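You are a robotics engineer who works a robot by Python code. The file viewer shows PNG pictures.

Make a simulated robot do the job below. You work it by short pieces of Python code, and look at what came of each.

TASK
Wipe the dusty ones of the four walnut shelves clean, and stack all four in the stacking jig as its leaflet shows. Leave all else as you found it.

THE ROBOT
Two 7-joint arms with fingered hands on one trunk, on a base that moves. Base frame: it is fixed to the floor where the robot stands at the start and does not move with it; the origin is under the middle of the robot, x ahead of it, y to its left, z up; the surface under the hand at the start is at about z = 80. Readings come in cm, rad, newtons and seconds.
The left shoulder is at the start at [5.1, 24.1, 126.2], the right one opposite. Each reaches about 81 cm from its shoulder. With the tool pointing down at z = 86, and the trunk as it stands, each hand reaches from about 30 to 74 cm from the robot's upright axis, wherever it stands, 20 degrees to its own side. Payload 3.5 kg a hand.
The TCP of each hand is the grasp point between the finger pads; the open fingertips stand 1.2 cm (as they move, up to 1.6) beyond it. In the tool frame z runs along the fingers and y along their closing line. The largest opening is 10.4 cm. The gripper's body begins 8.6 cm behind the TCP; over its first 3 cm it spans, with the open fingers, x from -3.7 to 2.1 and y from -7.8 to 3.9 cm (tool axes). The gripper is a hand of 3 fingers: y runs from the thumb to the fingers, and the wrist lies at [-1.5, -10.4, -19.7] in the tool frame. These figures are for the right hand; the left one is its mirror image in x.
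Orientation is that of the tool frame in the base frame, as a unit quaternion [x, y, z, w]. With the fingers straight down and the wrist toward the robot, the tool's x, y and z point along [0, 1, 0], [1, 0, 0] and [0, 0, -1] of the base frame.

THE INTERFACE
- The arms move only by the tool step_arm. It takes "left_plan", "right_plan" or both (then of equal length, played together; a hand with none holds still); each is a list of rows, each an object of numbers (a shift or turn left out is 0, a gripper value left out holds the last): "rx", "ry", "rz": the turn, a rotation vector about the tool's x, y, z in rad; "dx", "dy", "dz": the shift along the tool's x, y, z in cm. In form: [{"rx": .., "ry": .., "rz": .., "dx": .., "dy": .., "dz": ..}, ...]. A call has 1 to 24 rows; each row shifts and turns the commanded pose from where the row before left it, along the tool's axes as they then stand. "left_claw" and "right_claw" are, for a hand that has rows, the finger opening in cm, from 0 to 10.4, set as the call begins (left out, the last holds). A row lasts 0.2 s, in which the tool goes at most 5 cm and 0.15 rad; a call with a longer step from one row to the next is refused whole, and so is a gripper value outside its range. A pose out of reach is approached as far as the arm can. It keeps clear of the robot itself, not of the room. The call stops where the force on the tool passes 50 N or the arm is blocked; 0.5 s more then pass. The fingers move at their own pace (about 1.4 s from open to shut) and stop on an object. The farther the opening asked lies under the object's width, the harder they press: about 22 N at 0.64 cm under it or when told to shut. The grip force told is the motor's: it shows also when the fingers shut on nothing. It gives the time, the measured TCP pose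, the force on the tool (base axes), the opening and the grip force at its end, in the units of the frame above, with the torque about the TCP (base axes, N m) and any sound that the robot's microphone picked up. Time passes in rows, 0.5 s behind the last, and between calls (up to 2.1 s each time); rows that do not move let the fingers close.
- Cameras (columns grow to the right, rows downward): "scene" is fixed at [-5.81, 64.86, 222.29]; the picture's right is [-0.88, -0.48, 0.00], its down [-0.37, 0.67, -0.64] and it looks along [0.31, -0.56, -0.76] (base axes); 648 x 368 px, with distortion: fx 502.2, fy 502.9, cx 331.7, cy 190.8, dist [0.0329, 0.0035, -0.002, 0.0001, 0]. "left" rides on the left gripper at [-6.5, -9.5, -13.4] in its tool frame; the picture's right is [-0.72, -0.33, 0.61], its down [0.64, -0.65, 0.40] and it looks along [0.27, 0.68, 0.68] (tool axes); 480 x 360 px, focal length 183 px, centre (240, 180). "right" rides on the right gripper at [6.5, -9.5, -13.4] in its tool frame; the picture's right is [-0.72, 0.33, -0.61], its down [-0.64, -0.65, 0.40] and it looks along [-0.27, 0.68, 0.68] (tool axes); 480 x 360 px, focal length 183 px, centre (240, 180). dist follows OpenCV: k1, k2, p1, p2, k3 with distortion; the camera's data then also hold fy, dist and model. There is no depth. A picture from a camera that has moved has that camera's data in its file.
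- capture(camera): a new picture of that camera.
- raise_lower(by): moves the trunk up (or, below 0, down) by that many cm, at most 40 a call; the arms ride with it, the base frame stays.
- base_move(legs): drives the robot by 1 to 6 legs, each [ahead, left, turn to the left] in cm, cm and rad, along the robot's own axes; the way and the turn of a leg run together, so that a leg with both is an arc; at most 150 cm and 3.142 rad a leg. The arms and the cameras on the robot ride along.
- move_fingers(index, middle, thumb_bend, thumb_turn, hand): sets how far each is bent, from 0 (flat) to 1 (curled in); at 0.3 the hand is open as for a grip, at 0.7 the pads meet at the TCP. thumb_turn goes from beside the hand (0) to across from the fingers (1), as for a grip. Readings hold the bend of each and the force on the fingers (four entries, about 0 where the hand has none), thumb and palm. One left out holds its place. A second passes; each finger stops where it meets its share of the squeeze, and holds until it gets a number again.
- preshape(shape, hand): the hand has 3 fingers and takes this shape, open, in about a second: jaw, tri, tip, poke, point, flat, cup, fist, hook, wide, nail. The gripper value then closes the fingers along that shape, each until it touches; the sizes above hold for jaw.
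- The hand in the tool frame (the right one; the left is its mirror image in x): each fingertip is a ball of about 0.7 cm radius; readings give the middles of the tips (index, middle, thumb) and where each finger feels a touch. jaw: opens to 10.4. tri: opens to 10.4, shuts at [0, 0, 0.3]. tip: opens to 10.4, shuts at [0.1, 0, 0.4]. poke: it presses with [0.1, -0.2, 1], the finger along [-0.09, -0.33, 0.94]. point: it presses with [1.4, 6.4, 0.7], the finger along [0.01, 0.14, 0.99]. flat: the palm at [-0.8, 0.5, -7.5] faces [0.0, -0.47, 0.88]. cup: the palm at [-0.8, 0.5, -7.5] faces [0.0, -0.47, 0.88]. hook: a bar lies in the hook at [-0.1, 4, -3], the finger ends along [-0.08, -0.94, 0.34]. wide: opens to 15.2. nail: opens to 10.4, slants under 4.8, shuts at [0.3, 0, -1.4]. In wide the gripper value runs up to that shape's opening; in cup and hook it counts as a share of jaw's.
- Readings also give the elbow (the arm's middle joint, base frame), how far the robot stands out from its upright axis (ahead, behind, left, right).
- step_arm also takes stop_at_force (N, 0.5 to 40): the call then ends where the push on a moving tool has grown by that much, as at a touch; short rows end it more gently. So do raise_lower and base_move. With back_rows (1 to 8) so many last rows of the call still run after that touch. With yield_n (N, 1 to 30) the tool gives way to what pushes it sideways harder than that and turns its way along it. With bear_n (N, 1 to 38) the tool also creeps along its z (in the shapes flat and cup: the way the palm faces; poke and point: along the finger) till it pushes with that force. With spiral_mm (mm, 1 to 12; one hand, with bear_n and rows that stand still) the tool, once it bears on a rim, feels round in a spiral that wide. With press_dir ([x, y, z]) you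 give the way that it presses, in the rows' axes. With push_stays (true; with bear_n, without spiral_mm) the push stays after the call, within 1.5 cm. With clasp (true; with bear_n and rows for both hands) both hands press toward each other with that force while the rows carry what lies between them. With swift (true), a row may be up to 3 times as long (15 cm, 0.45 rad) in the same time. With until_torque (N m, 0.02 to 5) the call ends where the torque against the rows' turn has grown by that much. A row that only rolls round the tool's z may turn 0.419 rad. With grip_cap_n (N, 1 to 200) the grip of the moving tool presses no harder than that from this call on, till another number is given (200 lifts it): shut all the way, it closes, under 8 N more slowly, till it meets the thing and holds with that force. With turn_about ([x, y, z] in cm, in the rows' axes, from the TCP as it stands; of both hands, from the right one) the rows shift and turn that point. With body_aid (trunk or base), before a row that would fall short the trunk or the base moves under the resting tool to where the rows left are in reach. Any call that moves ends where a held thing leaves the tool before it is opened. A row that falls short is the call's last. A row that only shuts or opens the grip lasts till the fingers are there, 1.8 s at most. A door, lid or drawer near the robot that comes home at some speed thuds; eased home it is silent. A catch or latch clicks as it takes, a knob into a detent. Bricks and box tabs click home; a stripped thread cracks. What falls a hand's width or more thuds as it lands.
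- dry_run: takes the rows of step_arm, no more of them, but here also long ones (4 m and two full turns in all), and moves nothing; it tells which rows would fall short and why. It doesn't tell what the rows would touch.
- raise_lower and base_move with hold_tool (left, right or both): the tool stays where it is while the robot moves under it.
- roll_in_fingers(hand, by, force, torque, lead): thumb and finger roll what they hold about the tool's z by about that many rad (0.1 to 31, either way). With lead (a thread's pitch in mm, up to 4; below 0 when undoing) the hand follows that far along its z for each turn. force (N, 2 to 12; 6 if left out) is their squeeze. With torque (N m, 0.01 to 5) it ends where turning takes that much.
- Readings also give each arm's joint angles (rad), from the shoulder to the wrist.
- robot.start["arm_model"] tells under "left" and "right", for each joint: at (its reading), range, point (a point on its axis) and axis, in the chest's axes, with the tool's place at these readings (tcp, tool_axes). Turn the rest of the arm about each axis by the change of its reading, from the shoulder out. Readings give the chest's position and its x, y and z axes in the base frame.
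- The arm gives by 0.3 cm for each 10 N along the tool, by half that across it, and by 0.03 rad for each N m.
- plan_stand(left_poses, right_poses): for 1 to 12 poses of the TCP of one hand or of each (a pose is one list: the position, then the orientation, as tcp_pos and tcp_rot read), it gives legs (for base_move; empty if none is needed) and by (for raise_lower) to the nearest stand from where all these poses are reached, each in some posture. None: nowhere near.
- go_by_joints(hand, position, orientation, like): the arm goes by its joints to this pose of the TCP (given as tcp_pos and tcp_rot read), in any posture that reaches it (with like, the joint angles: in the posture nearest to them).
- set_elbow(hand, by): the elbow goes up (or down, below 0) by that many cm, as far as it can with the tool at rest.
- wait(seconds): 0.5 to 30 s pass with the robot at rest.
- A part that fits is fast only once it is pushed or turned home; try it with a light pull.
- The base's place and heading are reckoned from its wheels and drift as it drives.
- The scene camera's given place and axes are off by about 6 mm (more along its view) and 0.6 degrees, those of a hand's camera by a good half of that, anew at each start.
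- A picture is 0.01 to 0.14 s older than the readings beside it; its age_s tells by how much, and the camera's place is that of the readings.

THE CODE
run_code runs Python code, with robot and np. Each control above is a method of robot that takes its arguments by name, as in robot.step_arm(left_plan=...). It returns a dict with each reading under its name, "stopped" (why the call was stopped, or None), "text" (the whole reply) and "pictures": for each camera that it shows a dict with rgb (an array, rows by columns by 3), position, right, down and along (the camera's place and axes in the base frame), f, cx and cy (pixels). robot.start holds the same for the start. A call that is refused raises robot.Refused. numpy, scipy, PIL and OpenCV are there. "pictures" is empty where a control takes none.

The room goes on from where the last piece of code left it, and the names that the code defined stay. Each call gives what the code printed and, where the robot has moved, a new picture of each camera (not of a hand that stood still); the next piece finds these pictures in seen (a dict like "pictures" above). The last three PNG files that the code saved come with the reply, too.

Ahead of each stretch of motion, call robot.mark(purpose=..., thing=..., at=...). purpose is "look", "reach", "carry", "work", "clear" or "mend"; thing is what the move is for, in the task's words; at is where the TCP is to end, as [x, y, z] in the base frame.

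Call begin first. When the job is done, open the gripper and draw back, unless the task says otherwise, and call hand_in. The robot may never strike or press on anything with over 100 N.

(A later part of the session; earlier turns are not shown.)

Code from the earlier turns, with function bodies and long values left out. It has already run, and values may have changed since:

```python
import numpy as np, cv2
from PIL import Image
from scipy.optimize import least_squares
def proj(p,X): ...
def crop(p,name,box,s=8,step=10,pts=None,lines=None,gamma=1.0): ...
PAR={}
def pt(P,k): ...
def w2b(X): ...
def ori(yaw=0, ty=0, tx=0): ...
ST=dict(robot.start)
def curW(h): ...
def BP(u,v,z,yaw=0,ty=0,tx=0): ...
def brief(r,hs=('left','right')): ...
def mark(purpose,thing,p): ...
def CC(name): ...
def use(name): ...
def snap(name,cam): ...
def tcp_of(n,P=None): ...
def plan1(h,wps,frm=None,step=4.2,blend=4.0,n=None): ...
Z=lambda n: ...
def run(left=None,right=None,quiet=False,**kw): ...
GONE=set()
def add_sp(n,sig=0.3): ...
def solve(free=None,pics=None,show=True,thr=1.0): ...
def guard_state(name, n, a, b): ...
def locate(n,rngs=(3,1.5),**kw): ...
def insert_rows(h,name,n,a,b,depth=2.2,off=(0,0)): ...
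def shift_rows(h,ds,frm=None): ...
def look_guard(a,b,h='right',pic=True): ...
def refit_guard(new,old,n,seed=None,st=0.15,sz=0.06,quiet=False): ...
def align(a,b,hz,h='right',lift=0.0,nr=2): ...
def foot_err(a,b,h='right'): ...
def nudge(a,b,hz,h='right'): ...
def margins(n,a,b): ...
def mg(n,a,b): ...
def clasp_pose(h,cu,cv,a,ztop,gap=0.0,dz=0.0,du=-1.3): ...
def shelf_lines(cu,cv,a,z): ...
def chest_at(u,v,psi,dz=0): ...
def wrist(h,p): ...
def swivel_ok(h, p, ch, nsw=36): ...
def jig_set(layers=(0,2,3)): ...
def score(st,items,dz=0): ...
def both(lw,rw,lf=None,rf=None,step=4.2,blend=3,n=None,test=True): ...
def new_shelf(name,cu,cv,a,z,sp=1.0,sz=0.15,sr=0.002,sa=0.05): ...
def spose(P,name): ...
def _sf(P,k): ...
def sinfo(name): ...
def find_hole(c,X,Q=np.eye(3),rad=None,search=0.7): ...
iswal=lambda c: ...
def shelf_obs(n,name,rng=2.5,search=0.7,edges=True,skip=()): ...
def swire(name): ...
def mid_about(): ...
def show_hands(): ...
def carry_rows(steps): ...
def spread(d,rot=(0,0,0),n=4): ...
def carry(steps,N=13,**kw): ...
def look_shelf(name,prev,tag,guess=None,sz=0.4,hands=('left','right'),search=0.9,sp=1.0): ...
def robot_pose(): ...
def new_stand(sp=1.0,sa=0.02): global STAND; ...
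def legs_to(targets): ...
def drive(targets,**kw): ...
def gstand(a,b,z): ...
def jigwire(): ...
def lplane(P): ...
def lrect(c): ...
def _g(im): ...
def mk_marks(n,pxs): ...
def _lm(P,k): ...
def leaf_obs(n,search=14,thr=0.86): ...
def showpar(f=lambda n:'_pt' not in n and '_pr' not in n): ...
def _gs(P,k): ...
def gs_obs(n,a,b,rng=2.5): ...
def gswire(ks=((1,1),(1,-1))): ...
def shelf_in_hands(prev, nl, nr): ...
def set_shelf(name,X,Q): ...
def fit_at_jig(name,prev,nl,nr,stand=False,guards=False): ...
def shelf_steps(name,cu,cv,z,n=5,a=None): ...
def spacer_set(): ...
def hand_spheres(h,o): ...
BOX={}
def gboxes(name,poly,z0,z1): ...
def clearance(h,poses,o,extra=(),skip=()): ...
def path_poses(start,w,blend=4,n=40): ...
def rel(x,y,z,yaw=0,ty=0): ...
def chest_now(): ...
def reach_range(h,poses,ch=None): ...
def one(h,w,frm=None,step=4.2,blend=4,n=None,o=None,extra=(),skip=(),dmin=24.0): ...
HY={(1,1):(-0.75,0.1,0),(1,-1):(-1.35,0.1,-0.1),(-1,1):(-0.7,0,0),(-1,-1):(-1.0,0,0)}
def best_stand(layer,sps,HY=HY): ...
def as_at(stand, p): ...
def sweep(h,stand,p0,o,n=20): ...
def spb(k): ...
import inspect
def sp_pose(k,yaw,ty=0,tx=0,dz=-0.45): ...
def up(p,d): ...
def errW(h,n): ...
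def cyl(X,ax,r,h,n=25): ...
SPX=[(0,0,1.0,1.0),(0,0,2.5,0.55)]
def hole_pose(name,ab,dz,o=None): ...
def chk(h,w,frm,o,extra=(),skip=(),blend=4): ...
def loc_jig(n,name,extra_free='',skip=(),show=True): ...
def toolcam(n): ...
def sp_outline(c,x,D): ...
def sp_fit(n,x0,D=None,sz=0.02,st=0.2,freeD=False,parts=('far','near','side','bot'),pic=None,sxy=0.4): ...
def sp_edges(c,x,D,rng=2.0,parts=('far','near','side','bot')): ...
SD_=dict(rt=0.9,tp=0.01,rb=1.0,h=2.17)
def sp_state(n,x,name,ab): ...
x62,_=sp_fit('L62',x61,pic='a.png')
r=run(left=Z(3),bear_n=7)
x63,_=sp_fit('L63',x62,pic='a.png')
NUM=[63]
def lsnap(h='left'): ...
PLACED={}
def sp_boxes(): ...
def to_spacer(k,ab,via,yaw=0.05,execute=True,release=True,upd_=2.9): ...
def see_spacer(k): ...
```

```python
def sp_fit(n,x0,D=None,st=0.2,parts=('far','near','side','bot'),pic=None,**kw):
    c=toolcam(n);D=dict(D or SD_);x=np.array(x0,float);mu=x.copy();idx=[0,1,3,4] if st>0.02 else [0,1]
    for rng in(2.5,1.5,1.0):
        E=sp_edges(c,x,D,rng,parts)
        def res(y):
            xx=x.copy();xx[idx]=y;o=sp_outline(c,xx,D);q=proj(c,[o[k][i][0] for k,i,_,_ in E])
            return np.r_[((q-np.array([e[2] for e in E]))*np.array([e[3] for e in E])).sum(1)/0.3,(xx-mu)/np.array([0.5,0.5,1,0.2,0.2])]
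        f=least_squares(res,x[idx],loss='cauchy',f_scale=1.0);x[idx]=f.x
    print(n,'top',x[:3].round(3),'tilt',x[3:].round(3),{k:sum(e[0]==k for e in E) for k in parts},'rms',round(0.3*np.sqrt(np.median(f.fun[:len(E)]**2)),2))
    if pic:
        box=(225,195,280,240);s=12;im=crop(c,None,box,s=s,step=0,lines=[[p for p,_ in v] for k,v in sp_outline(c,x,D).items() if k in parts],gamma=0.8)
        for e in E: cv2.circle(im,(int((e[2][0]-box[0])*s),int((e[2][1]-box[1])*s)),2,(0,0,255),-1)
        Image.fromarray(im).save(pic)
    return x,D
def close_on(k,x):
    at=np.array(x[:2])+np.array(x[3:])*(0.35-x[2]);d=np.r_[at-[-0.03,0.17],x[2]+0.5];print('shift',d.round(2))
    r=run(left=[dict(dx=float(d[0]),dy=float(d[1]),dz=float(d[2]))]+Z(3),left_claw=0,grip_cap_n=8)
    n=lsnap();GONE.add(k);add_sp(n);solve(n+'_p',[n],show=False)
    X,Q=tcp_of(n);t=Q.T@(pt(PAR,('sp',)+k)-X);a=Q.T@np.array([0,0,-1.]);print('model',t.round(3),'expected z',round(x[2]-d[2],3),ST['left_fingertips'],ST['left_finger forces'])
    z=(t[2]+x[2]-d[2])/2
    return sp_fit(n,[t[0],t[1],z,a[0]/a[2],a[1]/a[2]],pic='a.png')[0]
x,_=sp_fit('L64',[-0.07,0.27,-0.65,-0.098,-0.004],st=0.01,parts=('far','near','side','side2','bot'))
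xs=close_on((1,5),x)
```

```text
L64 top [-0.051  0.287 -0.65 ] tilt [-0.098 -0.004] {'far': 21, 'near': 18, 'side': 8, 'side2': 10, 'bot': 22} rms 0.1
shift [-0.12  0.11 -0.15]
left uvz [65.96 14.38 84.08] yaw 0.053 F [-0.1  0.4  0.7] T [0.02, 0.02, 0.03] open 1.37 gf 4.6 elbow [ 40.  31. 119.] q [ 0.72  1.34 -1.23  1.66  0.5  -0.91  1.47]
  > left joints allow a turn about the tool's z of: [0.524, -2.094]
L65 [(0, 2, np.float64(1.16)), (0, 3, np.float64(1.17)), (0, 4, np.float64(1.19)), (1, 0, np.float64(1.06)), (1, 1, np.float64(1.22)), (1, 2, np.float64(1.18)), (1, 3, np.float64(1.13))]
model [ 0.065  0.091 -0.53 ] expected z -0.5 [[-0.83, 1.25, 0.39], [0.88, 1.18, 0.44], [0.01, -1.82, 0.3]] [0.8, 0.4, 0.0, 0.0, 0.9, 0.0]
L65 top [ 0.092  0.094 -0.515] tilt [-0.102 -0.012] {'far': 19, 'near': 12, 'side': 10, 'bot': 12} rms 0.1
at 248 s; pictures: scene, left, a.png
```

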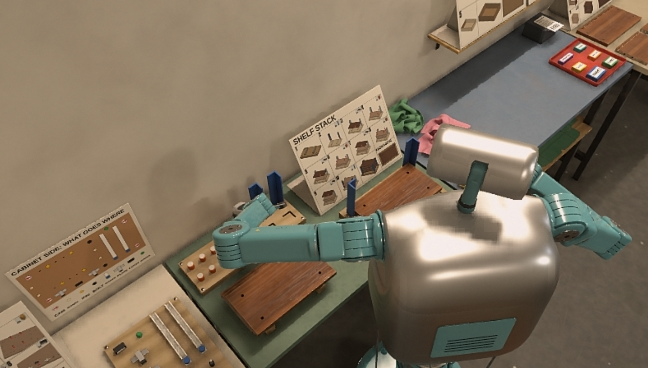

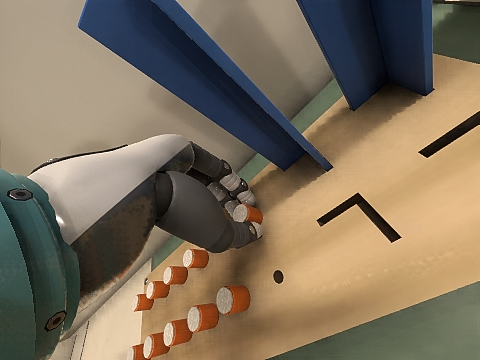

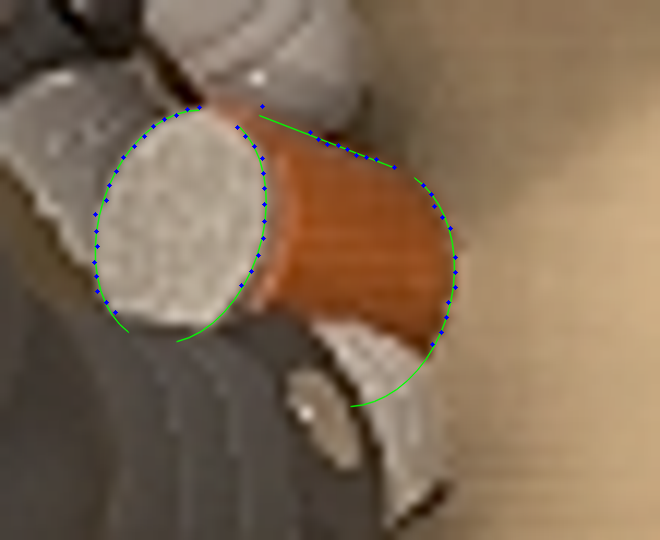

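```python
def to_hole(name,ab,xs,via,execute=True,hov=2.0,o=None,blend=3):
    sp_boxes();Rm=ori(*(o or HY[ab]));H=pt(PAR,('sf',name,'h')+ab);ax=np.array([xs[3],xs[4],1.]);ax/=np.linalg.norm(ax)
    T=(H+[0,0,hov]-Rm@(np.array(xs[:3])+2.2*ax),Rm);p0=curW('left');p1=up(p0,2.7)
    w=via+[up(T,0.6),T];ps=path_poses(p1,w,blend)
    chk('left',w,p1,2,SPX,('board','shelf'),blend=blend);print('shelf',clearance('left',ps,2,SPX,tuple(k for k in BOX if k!='shelf')))
    rows=shift_rows('left',[(0,0,0.5),(0,0,0.9),(0,0,1.3)])+plan1('left',w,p1,4.2,blend)
    t=robot.dry_run(left_plan=rows[:24])['text'].split('\n')[0];print(len(rows),'rows',t)
    if not execute: return
    assert t.startswith('every')
    mark('carry','spacer',up(T,-hov));r=run(left=rows)
    return see_hole(name,ab,xs)
def see_hole(name,ab,xs,skip=()):
    n=lsnap();loc_jig(n,name,skip=skip);x,_=sp_fit(n,xs);print(ST['left_fingertips'],ST['left_finger forces'])
    crop(CC(n),'a.png',(225,195,285,240),s=14,step=0,gamma=0.7,lines=swire(name)+[[tcp_of(n)[0]+tcp_of(n)[1]@p for p,_ in v] for k,v in sp_outline(toolcam(n),x,SD_).items() if k!='side2'])
    return (x,)+sp_state(n,x,name,ab)
n=lsnap();print(ST['left_fingertips'],ST['left_finger forces'],ST['left_finger_force'])
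xs,_=sp_fit(n,xs)
VIA_BL=[BP(63,14,89.5,0.05,0.1),BP(56,9.5,91.6,-0.05,0.1),BP(41,-9,91.4,-0.5,0.1),BP(39.5,-18.5,90.8,-0.75,0.1)]
to_hole('A7',(1,1),xs,VIA_BL,execute=False)
```

```text
[[-0.83, 1.25, 0.39], [0.88, 1.18, 0.44], [0.01, -1.82, 0.3]] [0.8, 0.4, 0.0, 0.0, 0.9, 0.0] 4.6
L66 top [ 0.091  0.095 -0.515] tilt [-0.102 -0.015] {'far': 19, 'near': 12, 'side': 10, 'bot': 12} rms 0.11
reach (np.float64(25.5), np.float64(42.3)) clear (np.float64(0.81), 'guard110', 30, 10)
shelf (np.float64(0.64), 'shelf', 39, 26)
17 rows every row is in reach
at 248 s; pictures: scene
```

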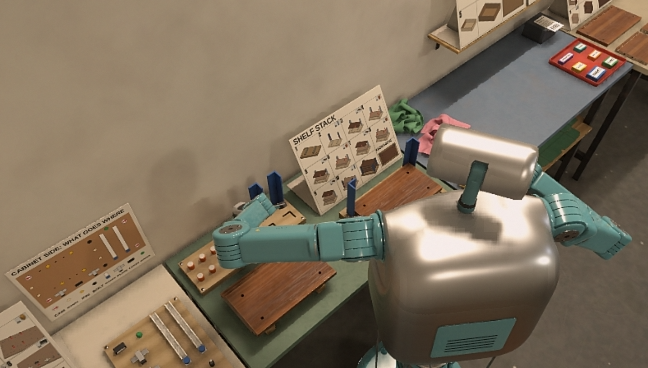

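```python
def to_hole(name,ab,xs,via,execute=True,hov=2.0,o=None,blend=3):
    sp_boxes();Rm=ori(*(o or HY[ab]));H=pt(PAR,('sf',name,'h')+ab);ax=np.array([xs[3],xs[4],1.]);ax/=np.linalg.norm(ax)
    T=(H+[0,0,hov]-Rm@(np.array(xs[:3])+2.2*ax),Rm);p0=curW('left');p1=up(p0,2.7)
    w=via+[up(T,0.6),T];ps=path_poses(p1,w,blend)
    chk('left',w,p1,2,SPX,('board','shelf'),blend=blend);print('shelf',clearance('left',ps,2,SPX,tuple(k for k in BOX if k!='shelf')),'end',clearance('left',[T,up(T,-hov)],3.6,(),('board','shelf')))
    rows=(Z(2) if ST['left_finger forces'][4]<2.5 else [])+shift_rows('left',[(0,0,0.5),(0,0,0.9),(0,0,1.3)])+plan1('left',w,p1,4.2,blend)
    t=robot.dry_run(left_plan=rows[:24])['text'].split('\n')[0];print(len(rows),'rows',t)
    if not execute: return
    assert t.startswith('every')
    mark('carry','spacer',up(T,-hov));r=run(left=rows)
    return see_hole(name,ab,xs)
for a_,b_ in[((40.5,-9),(38,-19)),((40,-10),(37.5,-20)),((39.5,-10),(38,-20.5))]:
    VIA_BL=[BP(63,14,89.5,0.05,0.1),BP(56,9.5,91.6,-0.05,0.1),BP(*a_,91.2,-0.5,0.1),BP(*b_,90.8,-0.75,0.1)]
    to_hole('A7',(1,1),xs,VIA_BL,execute=False)
```

```text
reach (np.float64(25.4), np.float64(42.3)) clear (np.float64(1.05), 'pile', 13, 26)
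shelf (np.float64(0.64), 'shelf', 39, 26) end (np.float64(1.47), 'guard111', 1, 13)
20 rows every row is in reach
reach (np.float64(25.6), np.float64(42.3)) clear (np.float64(1.21), 'pile', 12, 26)
shelf (np.float64(0.64), 'shelf', 39, 26) end (np.float64(1.47), 'guard111', 1, 13)
20 rows every row is in reach
reach (np.float64(25.4), np.float64(42.3)) clear (np.float64(1.16), 'pile', 12, 26)
shelf (np.float64(0.64), 'shelf', 39, 26) end (np.float64(1.47), 'guard111', 1, 13)
20 rows every row is in reach
at 248 s; pictures: scene
```

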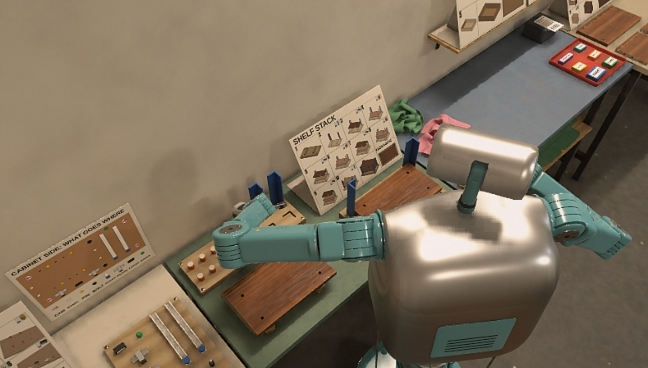

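```python
VIA_BL=[BP(63,14,89.5,0.05,0.1),BP(56,9.5,91.6,-0.05,0.1),BP(40,-10,91.2,-0.5,0.1),BP(38,-20,90.8,-0.75,0.1)]
xs,d,db,ax=to_hole('A7',(1,1),xs,VIA_BL)
```

```text
reach (np.float64(25.6), np.float64(42.3)) clear (np.float64(1.14), 'pile', 13, 26)
shelf (np.float64(0.64), 'shelf', 39, 26) end (np.float64(1.47), 'guard111', 1, 13)
20 rows every row is in reach
left uvz [ 43.99 -20.16  90.1 ] yaw -0.746 F [-0.3  0.2 -0.1] T [0.01, 0.0, 0.01] open 1.15 gf 5.3 elbow [ 44.  13. 110.] q [ 0.96  0.67 -1.35  2.06  0.35 -1.46  1.19]
  > left joints allow a turn about the tool's z of: [4.014, -0.698]
rms 0.161 25
L67 19 [(-1, -1, 0.43, 0.03), (1, -1, 0.39, 0.02), (1, 1, 0.41, 0.03)] [33, 16] tcp [ 44.02 -20.19  90.02]
L67 top [ 0.051  0.164 -0.515] tilt [-0.095 -0.029] {'far': 13, 'near': 9, 'side': 15, 'bot': 12} rms 0.16
[[-0.84, 1.31, 0.38], [0.8, 1.26, 0.52], [0.03, -1.55, 0.3]] [2.3, 3.7, 0.0, 0.0, 5.5, 0.1]
  seen hole offset [-0.006  0.015  0.   ]
  hole-tip (uvz) [ 0.36   0.062 -1.334] hole-bottom [ 0.344  0.085 -2.234] axis [-0.018  0.025 -1.   ]
at 252 s; pictures: scene, left, a.png
```

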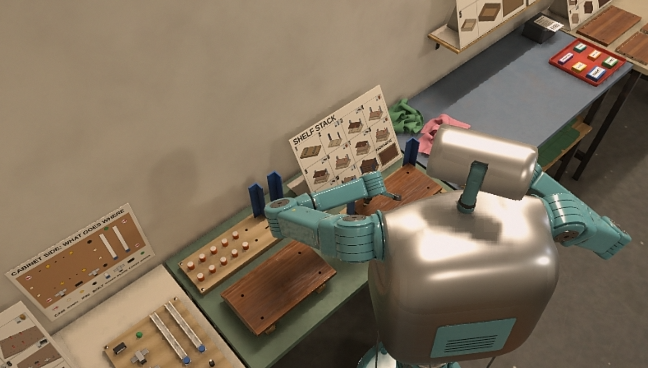

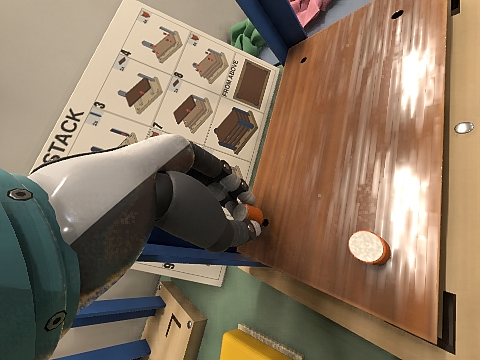

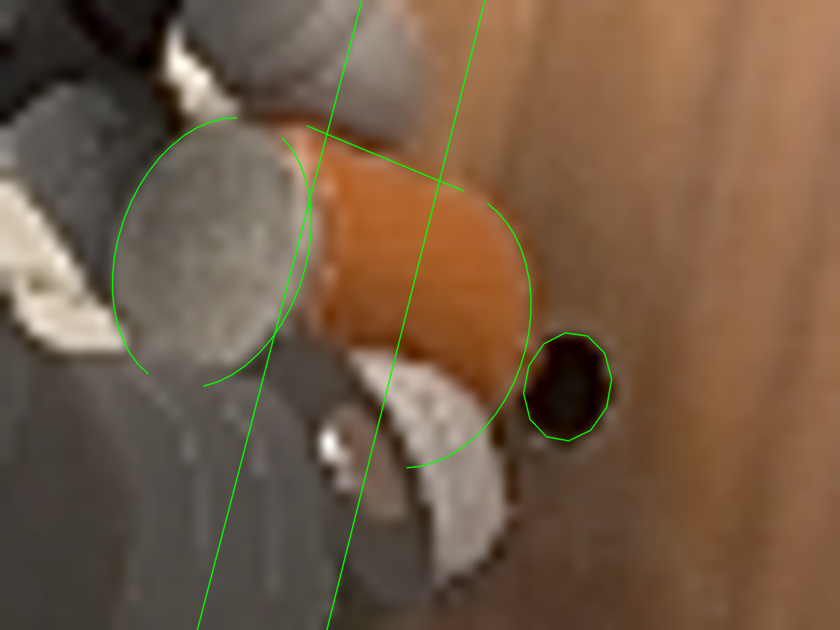

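```python
def line_up(name,ab,xs,d,db,h=1.45):
    dz=db[2]+h;dd=(d+db)/2 if False else d
    run(left=shift_rows('left',[(dd[0],dd[1],dz*0.6),(0,0,dz*0.4)]))
    return see_hole(name,ab,xs,skip=(ab,))
def insert(name,ab,xs,d,db,N=4,over=0.45):
    tot=-db[2]+over;k=int(np.ceil((tot-0.15)/0.25))
    r=run(left=shift_rows('left',[(d[0],d[1],-0.15)]+[(0,0,-(tot-0.15)/k)]*k),stop_at_force=N)
    return see_hole(name,ab,xs,skip=(ab,))
xs,d,db,ax=line_up('A7',(1,1),xs,d,db)
```

```text
left uvz [ 44.46 -20.04  89.21] yaw -0.744 F [-0.6 -0.4 -1. ] T [-0.03, 0.0, 0.01] open 1.15 gf 5.8 elbow [ 44.  14. 110.] q [ 0.94  0.68 -1.36  2.04  0.34 -1.43  1.18]
  > left joints allow a turn about the tool's z of: [3.84, -1.92]
rms 0.127 22
L68 18 [(1, -1, 0.39, 0.01)] [30, 15] tcp [ 44.53 -19.98  89.12]
L68 top [ 0.051  0.159 -0.515] tilt [-0.106 -0.034] {'far': 12, 'near': 11, 'side': 15, 'bot': 13} rms 0.12
[[-0.84, 1.31, 0.38], [0.8, 1.26, 0.52], [0.03, -1.55, 0.3]] [2.4, 3.7, 0.0, 0.1, 5.5, 0.0]
  hole-tip (uvz) [-0.122 -0.127 -0.427] hole-bottom [-0.146 -0.109 -1.326] axis [-0.027  0.02  -0.999]
at 253 s; pictures: scene, left, a.png
```

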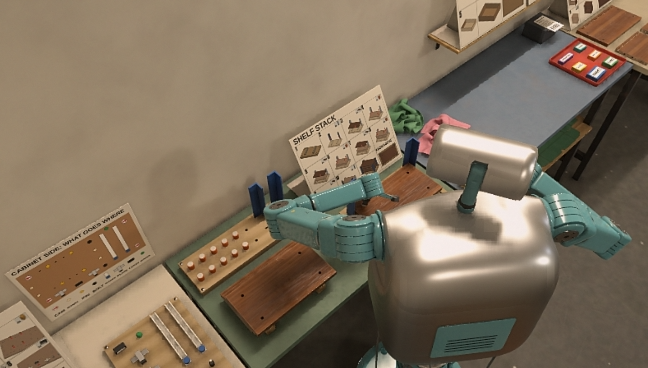

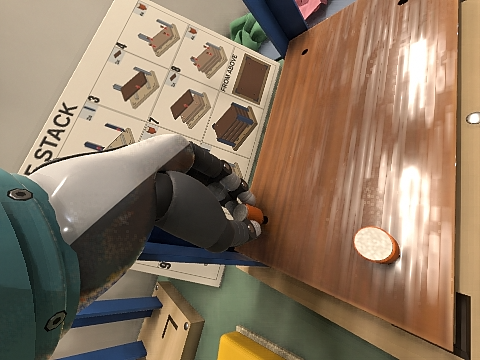

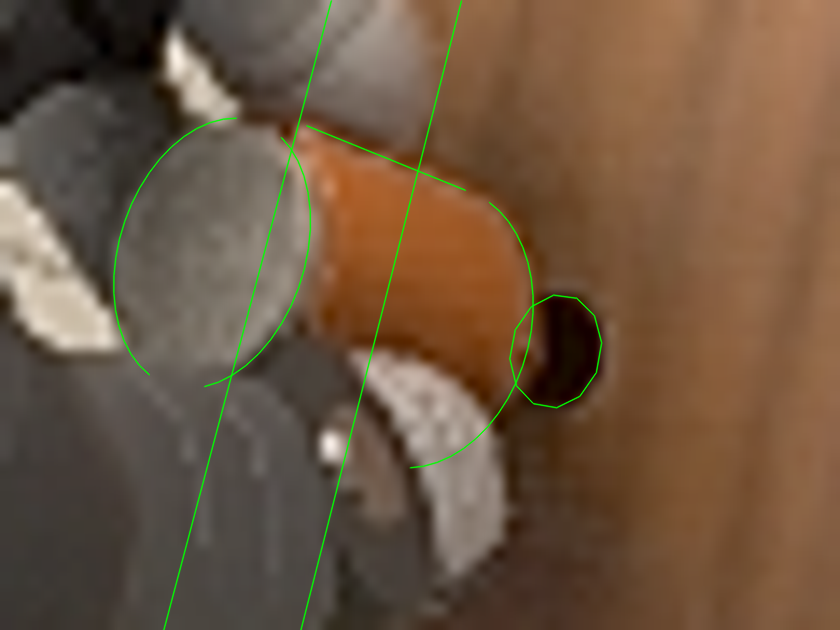

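```python
xs,d,db,ax=insert('A7',(1,1),xs,d,db)
```

```text
STOPPED: stopped in row 8 (left hand): the force on the tool changed by as much as was asked; the commanded pose now lies on the row's line, as far along as the tool got
left uvz [ 44.4  -20.09  88.05] yaw -0.744 F [-1.1 -0.4  1. ] T [-0.02, -0.03, 0.02] open 1.15 gf 7.5 elbow [ 43.  14. 110.] q [ 0.92  0.67 -1.36  2.01  0.31 -1.4   1.19]
  > left joints allow a turn about the tool's z of: [3.84, -0.873]
  > stopped in row 8 (left hand): the force on the tool changed by as much as was asked; the commanded pose now lies on the row's line, as far along as the tool got
rms 0.191 23
L69 19 [(1, -1, 0.4, 0.01)] [26, 9] tcp [ 44.46 -20.09  87.85]
L69 top [ 0.081  0.163 -0.515] tilt [-0.114 -0.019] {'far': 15, 'near': 9, 'side': 14, 'bot': 6} rms 0.11
[[-0.84, 1.31, 0.38], [0.86, 1.14, 0.41], [0.03, -1.55, 0.3]] [3.1, 3.1, 0.0, 0.1, 7.6, 0.1]
  hole-tip (uvz) [-0.091  0.011  0.835] hole-bottom [-0.111  0.014 -0.065] axis [-0.022  0.003 -1.   ]
at 255 s; pictures: scene, left, a.png
```

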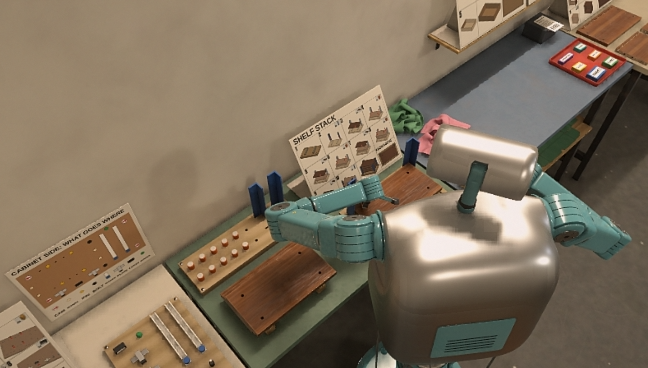

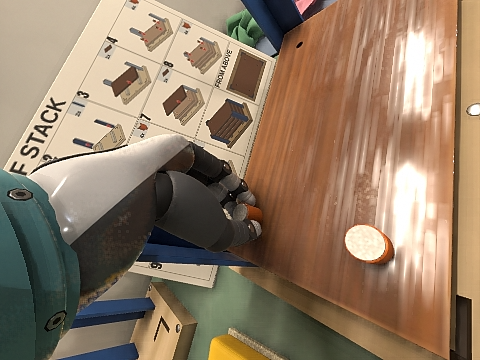

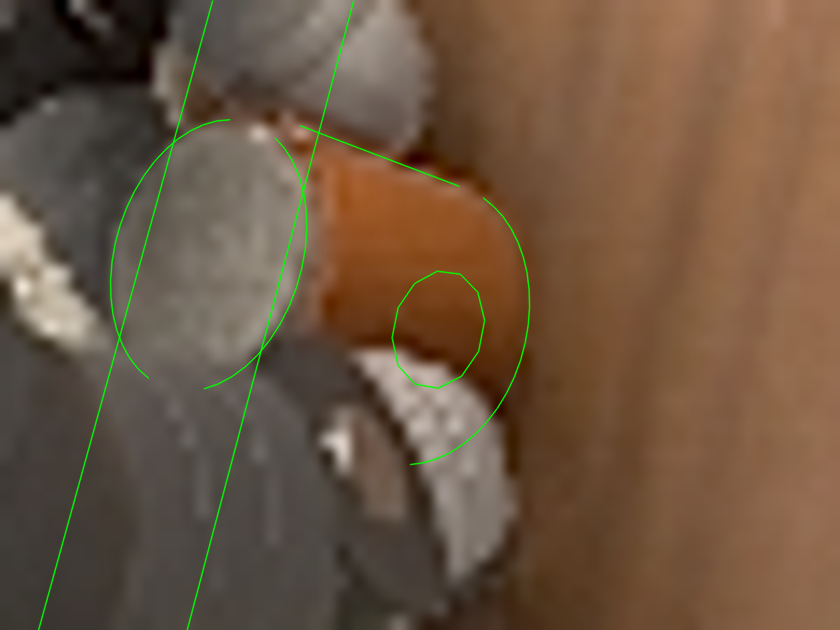

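```python
PLACED[(0,1,1)]=w2b(pt(PAR,('sf','A7','h',1,1)))
x=to_spacer((0,4),(1,-1),[BP(38,-20,91,-0.75,0.1),BP(40,-10,91.2,-0.5,0.1),BP(55,12,91,0.0,0.1,-0.1)])
```

```text
reach (np.float64(25.0), np.float64(37.0)) clear (np.float64(1.16), 'spc04', 38, 17)
down (np.float64(0.37), 'board', 4, 17)
23 rows every row is in reach
left uvz [60.55 18.58 84.06] yaw 0.029 F [-0.4 -0.4  4.2] T [0.06, 0.11, -0.01] open 3.57 gf 0.1 elbow [ 38.  34. 123.] q [ 0.53  1.52 -1.28  1.9   0.17 -0.88  1.86]
  > left joints allow a turn about the tool's z of: [0.698, -2.269]
L70 [(0, 1, np.float64(1.17)), (0, 2, np.float64(1.19)), (0, 4, np.float64(1.15))]
L70 top [ 0.219 -0.045 -0.551] tilt [-0.097 -0.096] {'far': 21, 'near': 18, 'side': 12, 'side2': 10, 'bot': 20} rms 0.12
model [ 0.187 -0.061 -0.551]
at 261 s; pictures: scene, left, a.png
```

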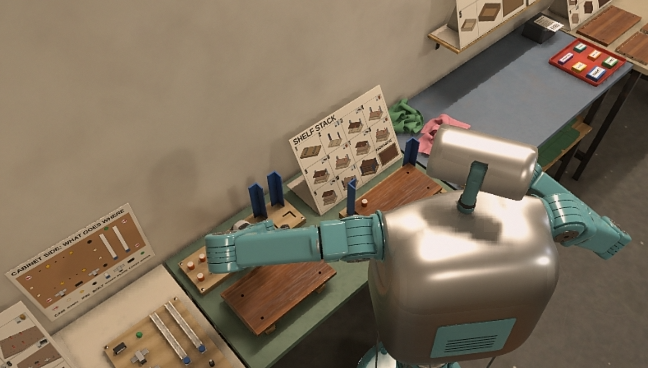

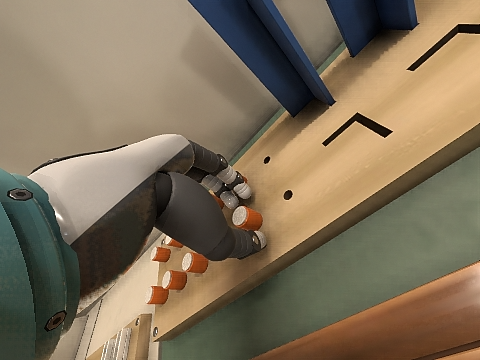

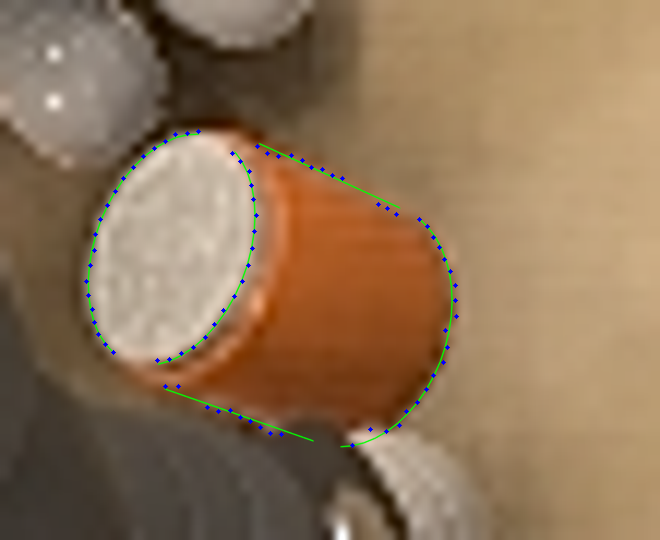

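```python
print(ST['left_finger forces'],ST['left_touch'],ST['left_fingertips'])
def close_on(k,x,zt=-0.42,extra=0):
    at=np.array(x[:2])+np.array(x[3:])*(0.35-x[2]);d=np.r_[at-[-0.01,0.13],x[2]-zt];print('shift',d.round(2))
    r=run(left=[dict(dx=float(d[0]),dy=float(d[1]),dz=float(d[2]-extra))]+Z(4),left_claw=0,grip_cap_n=8)
    n=lsnap();GONE.add(k);add_sp(n);solve(n+'_p',[n],show=False)
    X,Q=tcp_of(n);t=Q.T@(pt(PAR,('sp',)+k)-X);a=Q.T@np.array([0,0,-1.]);print('model',t.round(3),'expected z',round(x[2]-d[2],3),ST['left_fingertips'],ST['left_finger forces'])
    z=(2*t[2]+x[2]-d[2])/3
    return sp_fit(n,[t[0],t[1],z,a[0]/a[2],a[1]/a[2]],pic='a.png')[0]
xs=close_on((0,4),x,zt=-0.35,extra=0.12)
```

```text
[0.0, 0.0, 0.1, 0.0, 3.8, 0.0] [None, None, [-0.32, -2.95, 1.2]] [[-0.87, 2.54, 0.47], [0.82, 2.57, 0.33], [0.14, -2.71, 0.35]]
shift [ 0.14 -0.26 -0.2 ]
left uvz [60.34 18.6  84.24] yaw 0.029 F [-0.3  0.4  1.1] T [0.01, 0.04, 0.02] open 1.37 gf 5.4 elbow [ 38.  34. 123.] q [ 0.53  1.53 -1.28  1.91  0.16 -0.88  1.86]
  > left joints allow a turn about the tool's z of: [0.698, -2.269]
L71 [(0, 1, np.float64(1.19)), (0, 2, np.float64(1.14))]
model [ 0.144  0.167 -0.421] expected z -0.35 [[-0.85, 1.21, 0.41], [0.8, 1.36, 0.43], [-0.04, -1.64, 0.36]] [1.5, 1.6, 0.2, 0.0, 2.8, 0.0]
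L71 top [ 0.235  0.13  -0.397] tilt [-0.104 -0.102] {'far': 18, 'near': 11, 'side': 15, 'bot': 13} rms 0.1
at 262 s; pictures: scene, left, a.png
```

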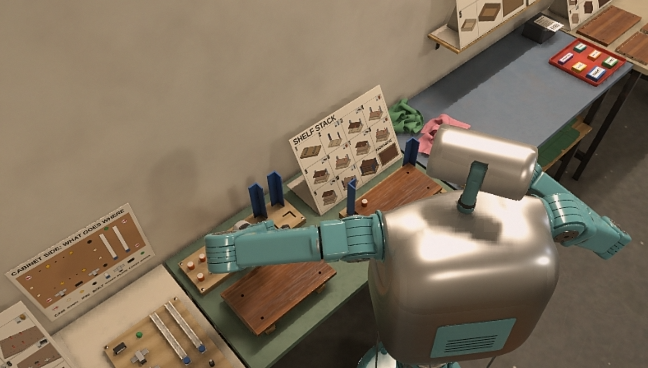

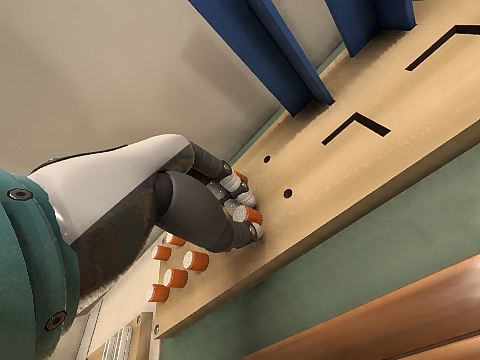

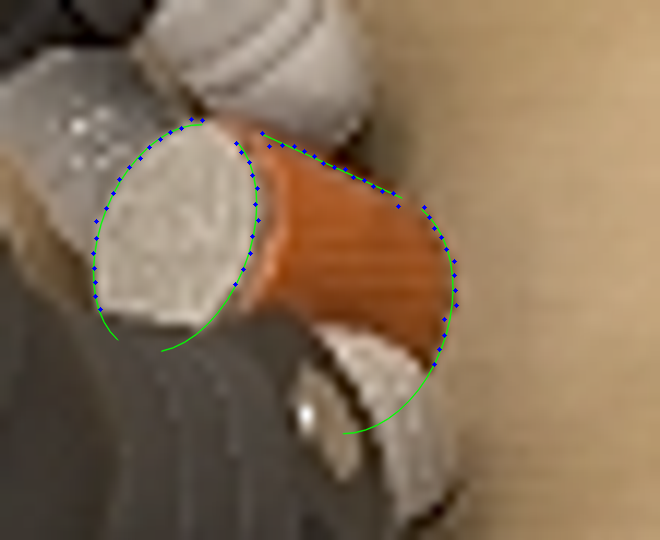

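```python
BOX['board'][1][2]=82.5
VIA_BR=[BP(57,14,91.4,0.0,0.1,-0.1),BP(40,-10,91.2,-0.5,0.1,-0.1),BP(38,-22,91.3,-0.9,0.1,-0.1),BP(40,-37,91,-1.3,0.1,-0.1)]
to_hole('A7',(1,-1),xs,VIA_BR,execute=False)
for o in[(-1.35,0.1,-0.1),(-1.2,0.1,-0.1),(-1.5,0.1,-0.1),(-1.05,0.1,-0.1)]:
    T=hole_pose('A7',(1,-1),1.8,o);print(o,clearance('left',[T,up(T,2)],2,(),('shelf',)),clearance('left',[T,up(T,2)],3.6,(),('shelf',)),reach_range('left',[T]),swivel_ok('left',T,chest_at(*robot_pose()[0],robot_pose()[1]),24))
```

```text
reach (np.float64(24.4), np.float64(50.6)) clear (np.float64(0.8), 'pile', 9, 26)
shelf (np.float64(0.75), 'shelf', 39, 26) end (np.float64(0.48), 'guard1-11', 1, 9)
22 rows every row is in reach
(-1.35, 0.1, -0.1) (np.float64(0.85), 'guard1-11', 1, 3) (np.float64(0.41), 'guard1-11', 0, 1) (np.float64(51.5), np.float64(51.5)) (np.float64(0.45363657753865383), np.float64(51.570492402890956), array([ 37.99701706, -15.72833203, 112.12718737]))
(-1.2, 0.1, -0.1) (np.float64(0.54), 'guard1-11', 0, 3) (np.float64(0.07), 'guard1-11', 0, 3) (np.float64(51.2), np.float64(51.2)) (np.float64(0.42923162176363017), np.float64(51.30168755644891), array([ 37.38200474, -16.14008102, 112.0177642 ]))
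(-1.5, 0.1, -0.1) (np.float64(0.71), 'guard1-11', 1, 9) (np.float64(0.23), 'guard1-11', 0, 9) (np.float64(52.1), np.float64(52.1)) (np.float64(0.4651798749204272), np.float64(52.1491736121695), array([ 39.13062013, -16.71233986, 115.42308072]))
(-1.05, 0.1, -0.1) (np.float64(0.28), 'guard1-10', 0, 9) (np.float64(-0.09), 'guard1-11', 1, 3) (np.float64(51.3), np.float64(51.3)) (np.float64(0.39282407472630887), np.float64(51.35367235829369), array([ 36.48430216, -16.78344195, 111.99368545]))
at 262 s; pictures: scene
```

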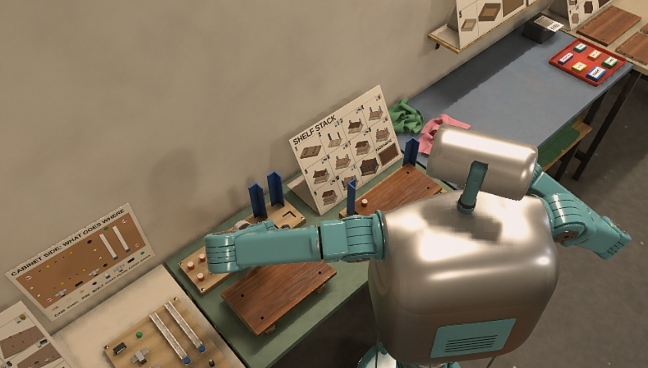

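```python
VIA_BR=[BP(57.5,14,91.8,0.0,0.1,-0.1),BP(41,-10,91.0,-0.5,0.1,-0.1),BP(38,-22,91.3,-0.9,0.1,-0.1),BP(40,-37,91,-1.3,0.1,-0.1)]
xs,d,db,ax=to_hole('A7',(1,-1),xs,VIA_BR)
```

```text
reach (np.float64(24.9), np.float64(50.6)) clear (np.float64(0.94), 'guard1-11', 38, 9)
shelf (np.float64(0.75), 'shelf', 39, 26) end (np.float64(0.48), 'guard1-11', 1, 9)
22 rows every row is in reach
left uvz [ 44.5  -42.03  89.83] yaw -1.358 F [-0.7  3.   0.8] T [-0.17, 0.01, 0.0] open 1.16 gf 7.0 elbow [ 42.  -3. 113.] q [ 1.18  0.17 -1.42  1.23  0.69 -0.8   0.47]
  > left joints allow a turn about the tool's z of: [0.873, -1.571]
rms 0.113 7
L72 5 [(-1, -1, 0.43, 0.01), (1, -1, 0.41, 0.02)] [0, 0] tcp [ 44.61 -41.96  89.75]
L72 top [ 0.235  0.324 -0.397] tilt [-0.026 -0.071] {'far': 13, 'near': 8, 'side': 12, 'bot': 10} rms 0.11
[[-0.9, 1.08, 0.44], [0.89, 1.42, 0.33], [-0.02, -1.35, 0.29]] [3.3, 7.6, 0.1, 0.1, 5.6, 0.0]
  seen hole offset [-0.014 -0.024  0.   ]
  hole-tip (uvz) [-0.773  0.113 -0.996] hole-bottom [-0.701  0.096 -1.893] axis [ 0.08  -0.018 -0.997]
at 267 s; pictures: scene, left, a.png
```

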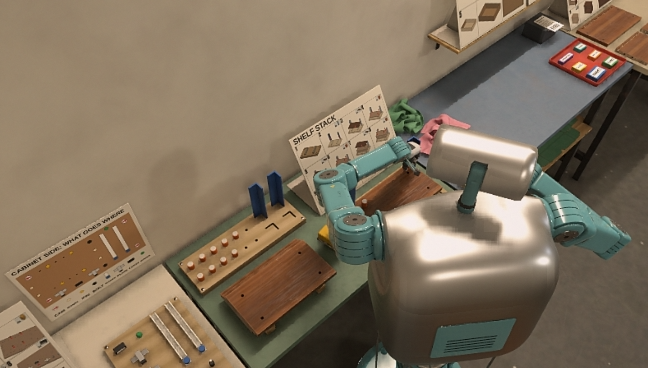

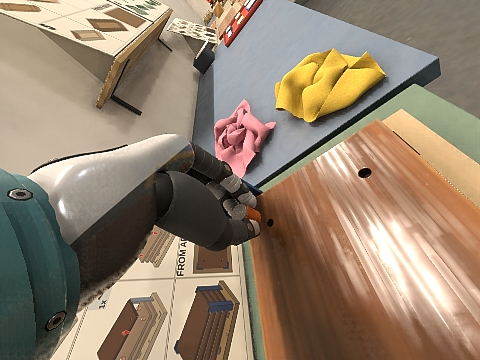

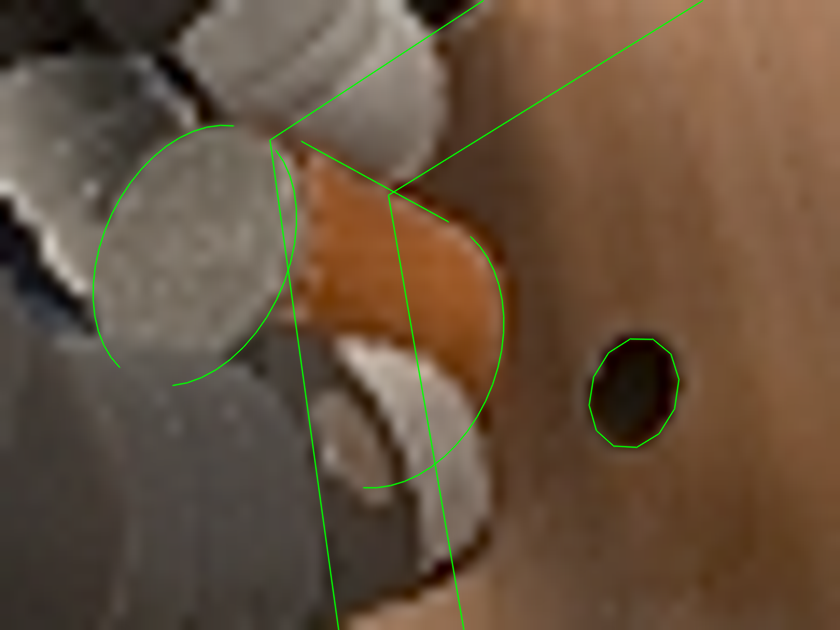

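```python
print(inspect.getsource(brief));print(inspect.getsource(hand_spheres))
print(ST['left_touch'],ST['left_ft_force'],ST['left_wrist_torque'],ST['left_bend'])
X,Q=tcp_of('L72')
for t in ST['left_touch']:
    if t: print(w2b(X+Q@np.array(t)).round(2))
print(np.round(hand_spheres('left',1.2),2))
print(clearance('left',[(X,Q)],2,(),('shelf',)),clearance('left',[(X,Q)],1.2,(),('shelf',)))
snap('R72','right');crop(CC('R72'),'a.png',(0,0,200,160),s=6,step=0,lines=gswire(1,-1) if True else None)
crop(seen['scene'],'b.png',(350,120,470,210),s=9,step=0)
```

```text
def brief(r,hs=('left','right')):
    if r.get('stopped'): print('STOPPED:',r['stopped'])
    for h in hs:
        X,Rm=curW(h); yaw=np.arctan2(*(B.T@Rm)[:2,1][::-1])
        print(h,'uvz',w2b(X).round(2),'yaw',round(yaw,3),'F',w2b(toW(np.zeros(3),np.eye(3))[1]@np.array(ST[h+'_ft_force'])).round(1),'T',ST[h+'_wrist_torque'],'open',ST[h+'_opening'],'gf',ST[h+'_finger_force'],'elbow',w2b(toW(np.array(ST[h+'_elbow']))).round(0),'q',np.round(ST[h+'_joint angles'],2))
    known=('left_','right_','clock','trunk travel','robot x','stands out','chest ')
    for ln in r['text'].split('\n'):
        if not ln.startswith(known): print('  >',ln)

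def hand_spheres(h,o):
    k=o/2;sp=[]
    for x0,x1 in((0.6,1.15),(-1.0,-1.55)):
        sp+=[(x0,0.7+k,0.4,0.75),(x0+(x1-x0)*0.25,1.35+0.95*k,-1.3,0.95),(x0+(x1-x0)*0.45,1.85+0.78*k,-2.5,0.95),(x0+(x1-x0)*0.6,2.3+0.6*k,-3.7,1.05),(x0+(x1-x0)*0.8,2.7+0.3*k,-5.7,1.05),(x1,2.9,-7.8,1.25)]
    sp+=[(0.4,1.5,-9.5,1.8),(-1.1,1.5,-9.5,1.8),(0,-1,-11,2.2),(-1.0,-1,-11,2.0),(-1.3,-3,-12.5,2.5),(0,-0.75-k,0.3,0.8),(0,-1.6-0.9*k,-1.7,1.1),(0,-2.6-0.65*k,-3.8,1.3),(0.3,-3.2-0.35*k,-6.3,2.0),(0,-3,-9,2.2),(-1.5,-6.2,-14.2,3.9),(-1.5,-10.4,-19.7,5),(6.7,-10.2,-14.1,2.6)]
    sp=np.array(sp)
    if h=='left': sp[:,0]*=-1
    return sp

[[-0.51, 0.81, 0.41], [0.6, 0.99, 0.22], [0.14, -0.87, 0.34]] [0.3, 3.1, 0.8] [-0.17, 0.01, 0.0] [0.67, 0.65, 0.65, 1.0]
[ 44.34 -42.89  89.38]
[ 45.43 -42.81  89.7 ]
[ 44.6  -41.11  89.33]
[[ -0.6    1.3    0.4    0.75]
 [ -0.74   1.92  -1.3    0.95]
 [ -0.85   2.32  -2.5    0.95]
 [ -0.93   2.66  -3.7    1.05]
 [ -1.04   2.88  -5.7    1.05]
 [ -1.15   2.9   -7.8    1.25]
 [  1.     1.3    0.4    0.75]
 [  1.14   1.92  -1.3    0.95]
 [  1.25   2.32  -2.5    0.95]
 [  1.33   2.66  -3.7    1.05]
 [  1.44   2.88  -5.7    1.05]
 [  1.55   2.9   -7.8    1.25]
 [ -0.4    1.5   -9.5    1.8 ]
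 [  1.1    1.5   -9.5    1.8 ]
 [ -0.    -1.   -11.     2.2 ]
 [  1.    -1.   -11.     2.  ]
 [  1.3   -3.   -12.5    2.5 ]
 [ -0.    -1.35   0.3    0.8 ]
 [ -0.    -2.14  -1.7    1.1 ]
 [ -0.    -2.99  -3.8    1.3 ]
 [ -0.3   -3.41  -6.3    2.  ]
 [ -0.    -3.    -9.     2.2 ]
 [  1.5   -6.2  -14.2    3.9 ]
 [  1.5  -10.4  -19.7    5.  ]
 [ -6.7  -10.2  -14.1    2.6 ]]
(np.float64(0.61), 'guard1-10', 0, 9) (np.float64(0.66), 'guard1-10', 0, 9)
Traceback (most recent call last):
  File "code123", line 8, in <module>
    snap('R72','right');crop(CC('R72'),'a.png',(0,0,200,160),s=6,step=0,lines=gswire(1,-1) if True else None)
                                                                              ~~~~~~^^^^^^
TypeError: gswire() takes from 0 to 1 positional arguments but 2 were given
at 267 s; pictures: none, as the robot has not moved
```

```python
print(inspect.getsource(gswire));showpar(lambda n:n.startswith('gs'))
use('R72');c=CC('R72')
crop(c,'a.png',(0,0,170,130),s=7,step=0,lines=gswire(1,-1),gamma=0.8)
crop(seen['scene'],'b.png',(360,120,460,200),s=10,step=0)
```

```text
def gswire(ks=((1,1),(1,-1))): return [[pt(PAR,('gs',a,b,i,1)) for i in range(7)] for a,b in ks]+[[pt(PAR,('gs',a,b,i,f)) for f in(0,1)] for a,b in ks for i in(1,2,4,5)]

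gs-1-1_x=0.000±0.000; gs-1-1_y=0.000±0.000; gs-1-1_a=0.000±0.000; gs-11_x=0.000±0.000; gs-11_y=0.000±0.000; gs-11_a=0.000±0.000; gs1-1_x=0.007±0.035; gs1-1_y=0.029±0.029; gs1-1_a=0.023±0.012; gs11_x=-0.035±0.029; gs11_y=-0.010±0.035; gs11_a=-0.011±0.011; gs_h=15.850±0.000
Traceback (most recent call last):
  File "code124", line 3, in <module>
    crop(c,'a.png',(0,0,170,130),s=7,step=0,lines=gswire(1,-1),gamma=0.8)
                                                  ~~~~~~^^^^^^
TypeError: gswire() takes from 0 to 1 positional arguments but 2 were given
at 267 s; pictures: none, as the robot has not moved
```

```python
c=CC('R72');X,Q=tcp_of('L72');sp=hand_spheres('left',1.2)
def circ(c,P,r):
    v=P-c['position'];v/=np.linalg.norm(v);a=np.cross(v,[0,0,1.]);a/=np.linalg.norm(a);b=np.cross(v,a);return [P+r*(np.cos(t)*a+np.sin(t)*b) for t in np.linspace(0,6.283,17)]
ls=gswire(((1,-1),))+[circ(c,X+Q@s[:3],s[3]) for s in sp[:12]]
a=crop(c,None,(40,0,160,125),s=7,step=0,gamma=0.8);b=crop(c,None,(40,0,160,125),s=7,step=0,lines=ls,gamma=0.8)
Image.fromarray(np.hstack([a,b])).save('a.png')
crop(seen['scene'],'b.png',(360,120,460,200),s=10,step=0)
```

```text
at 267 s; pictures: a.png, b.png
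```

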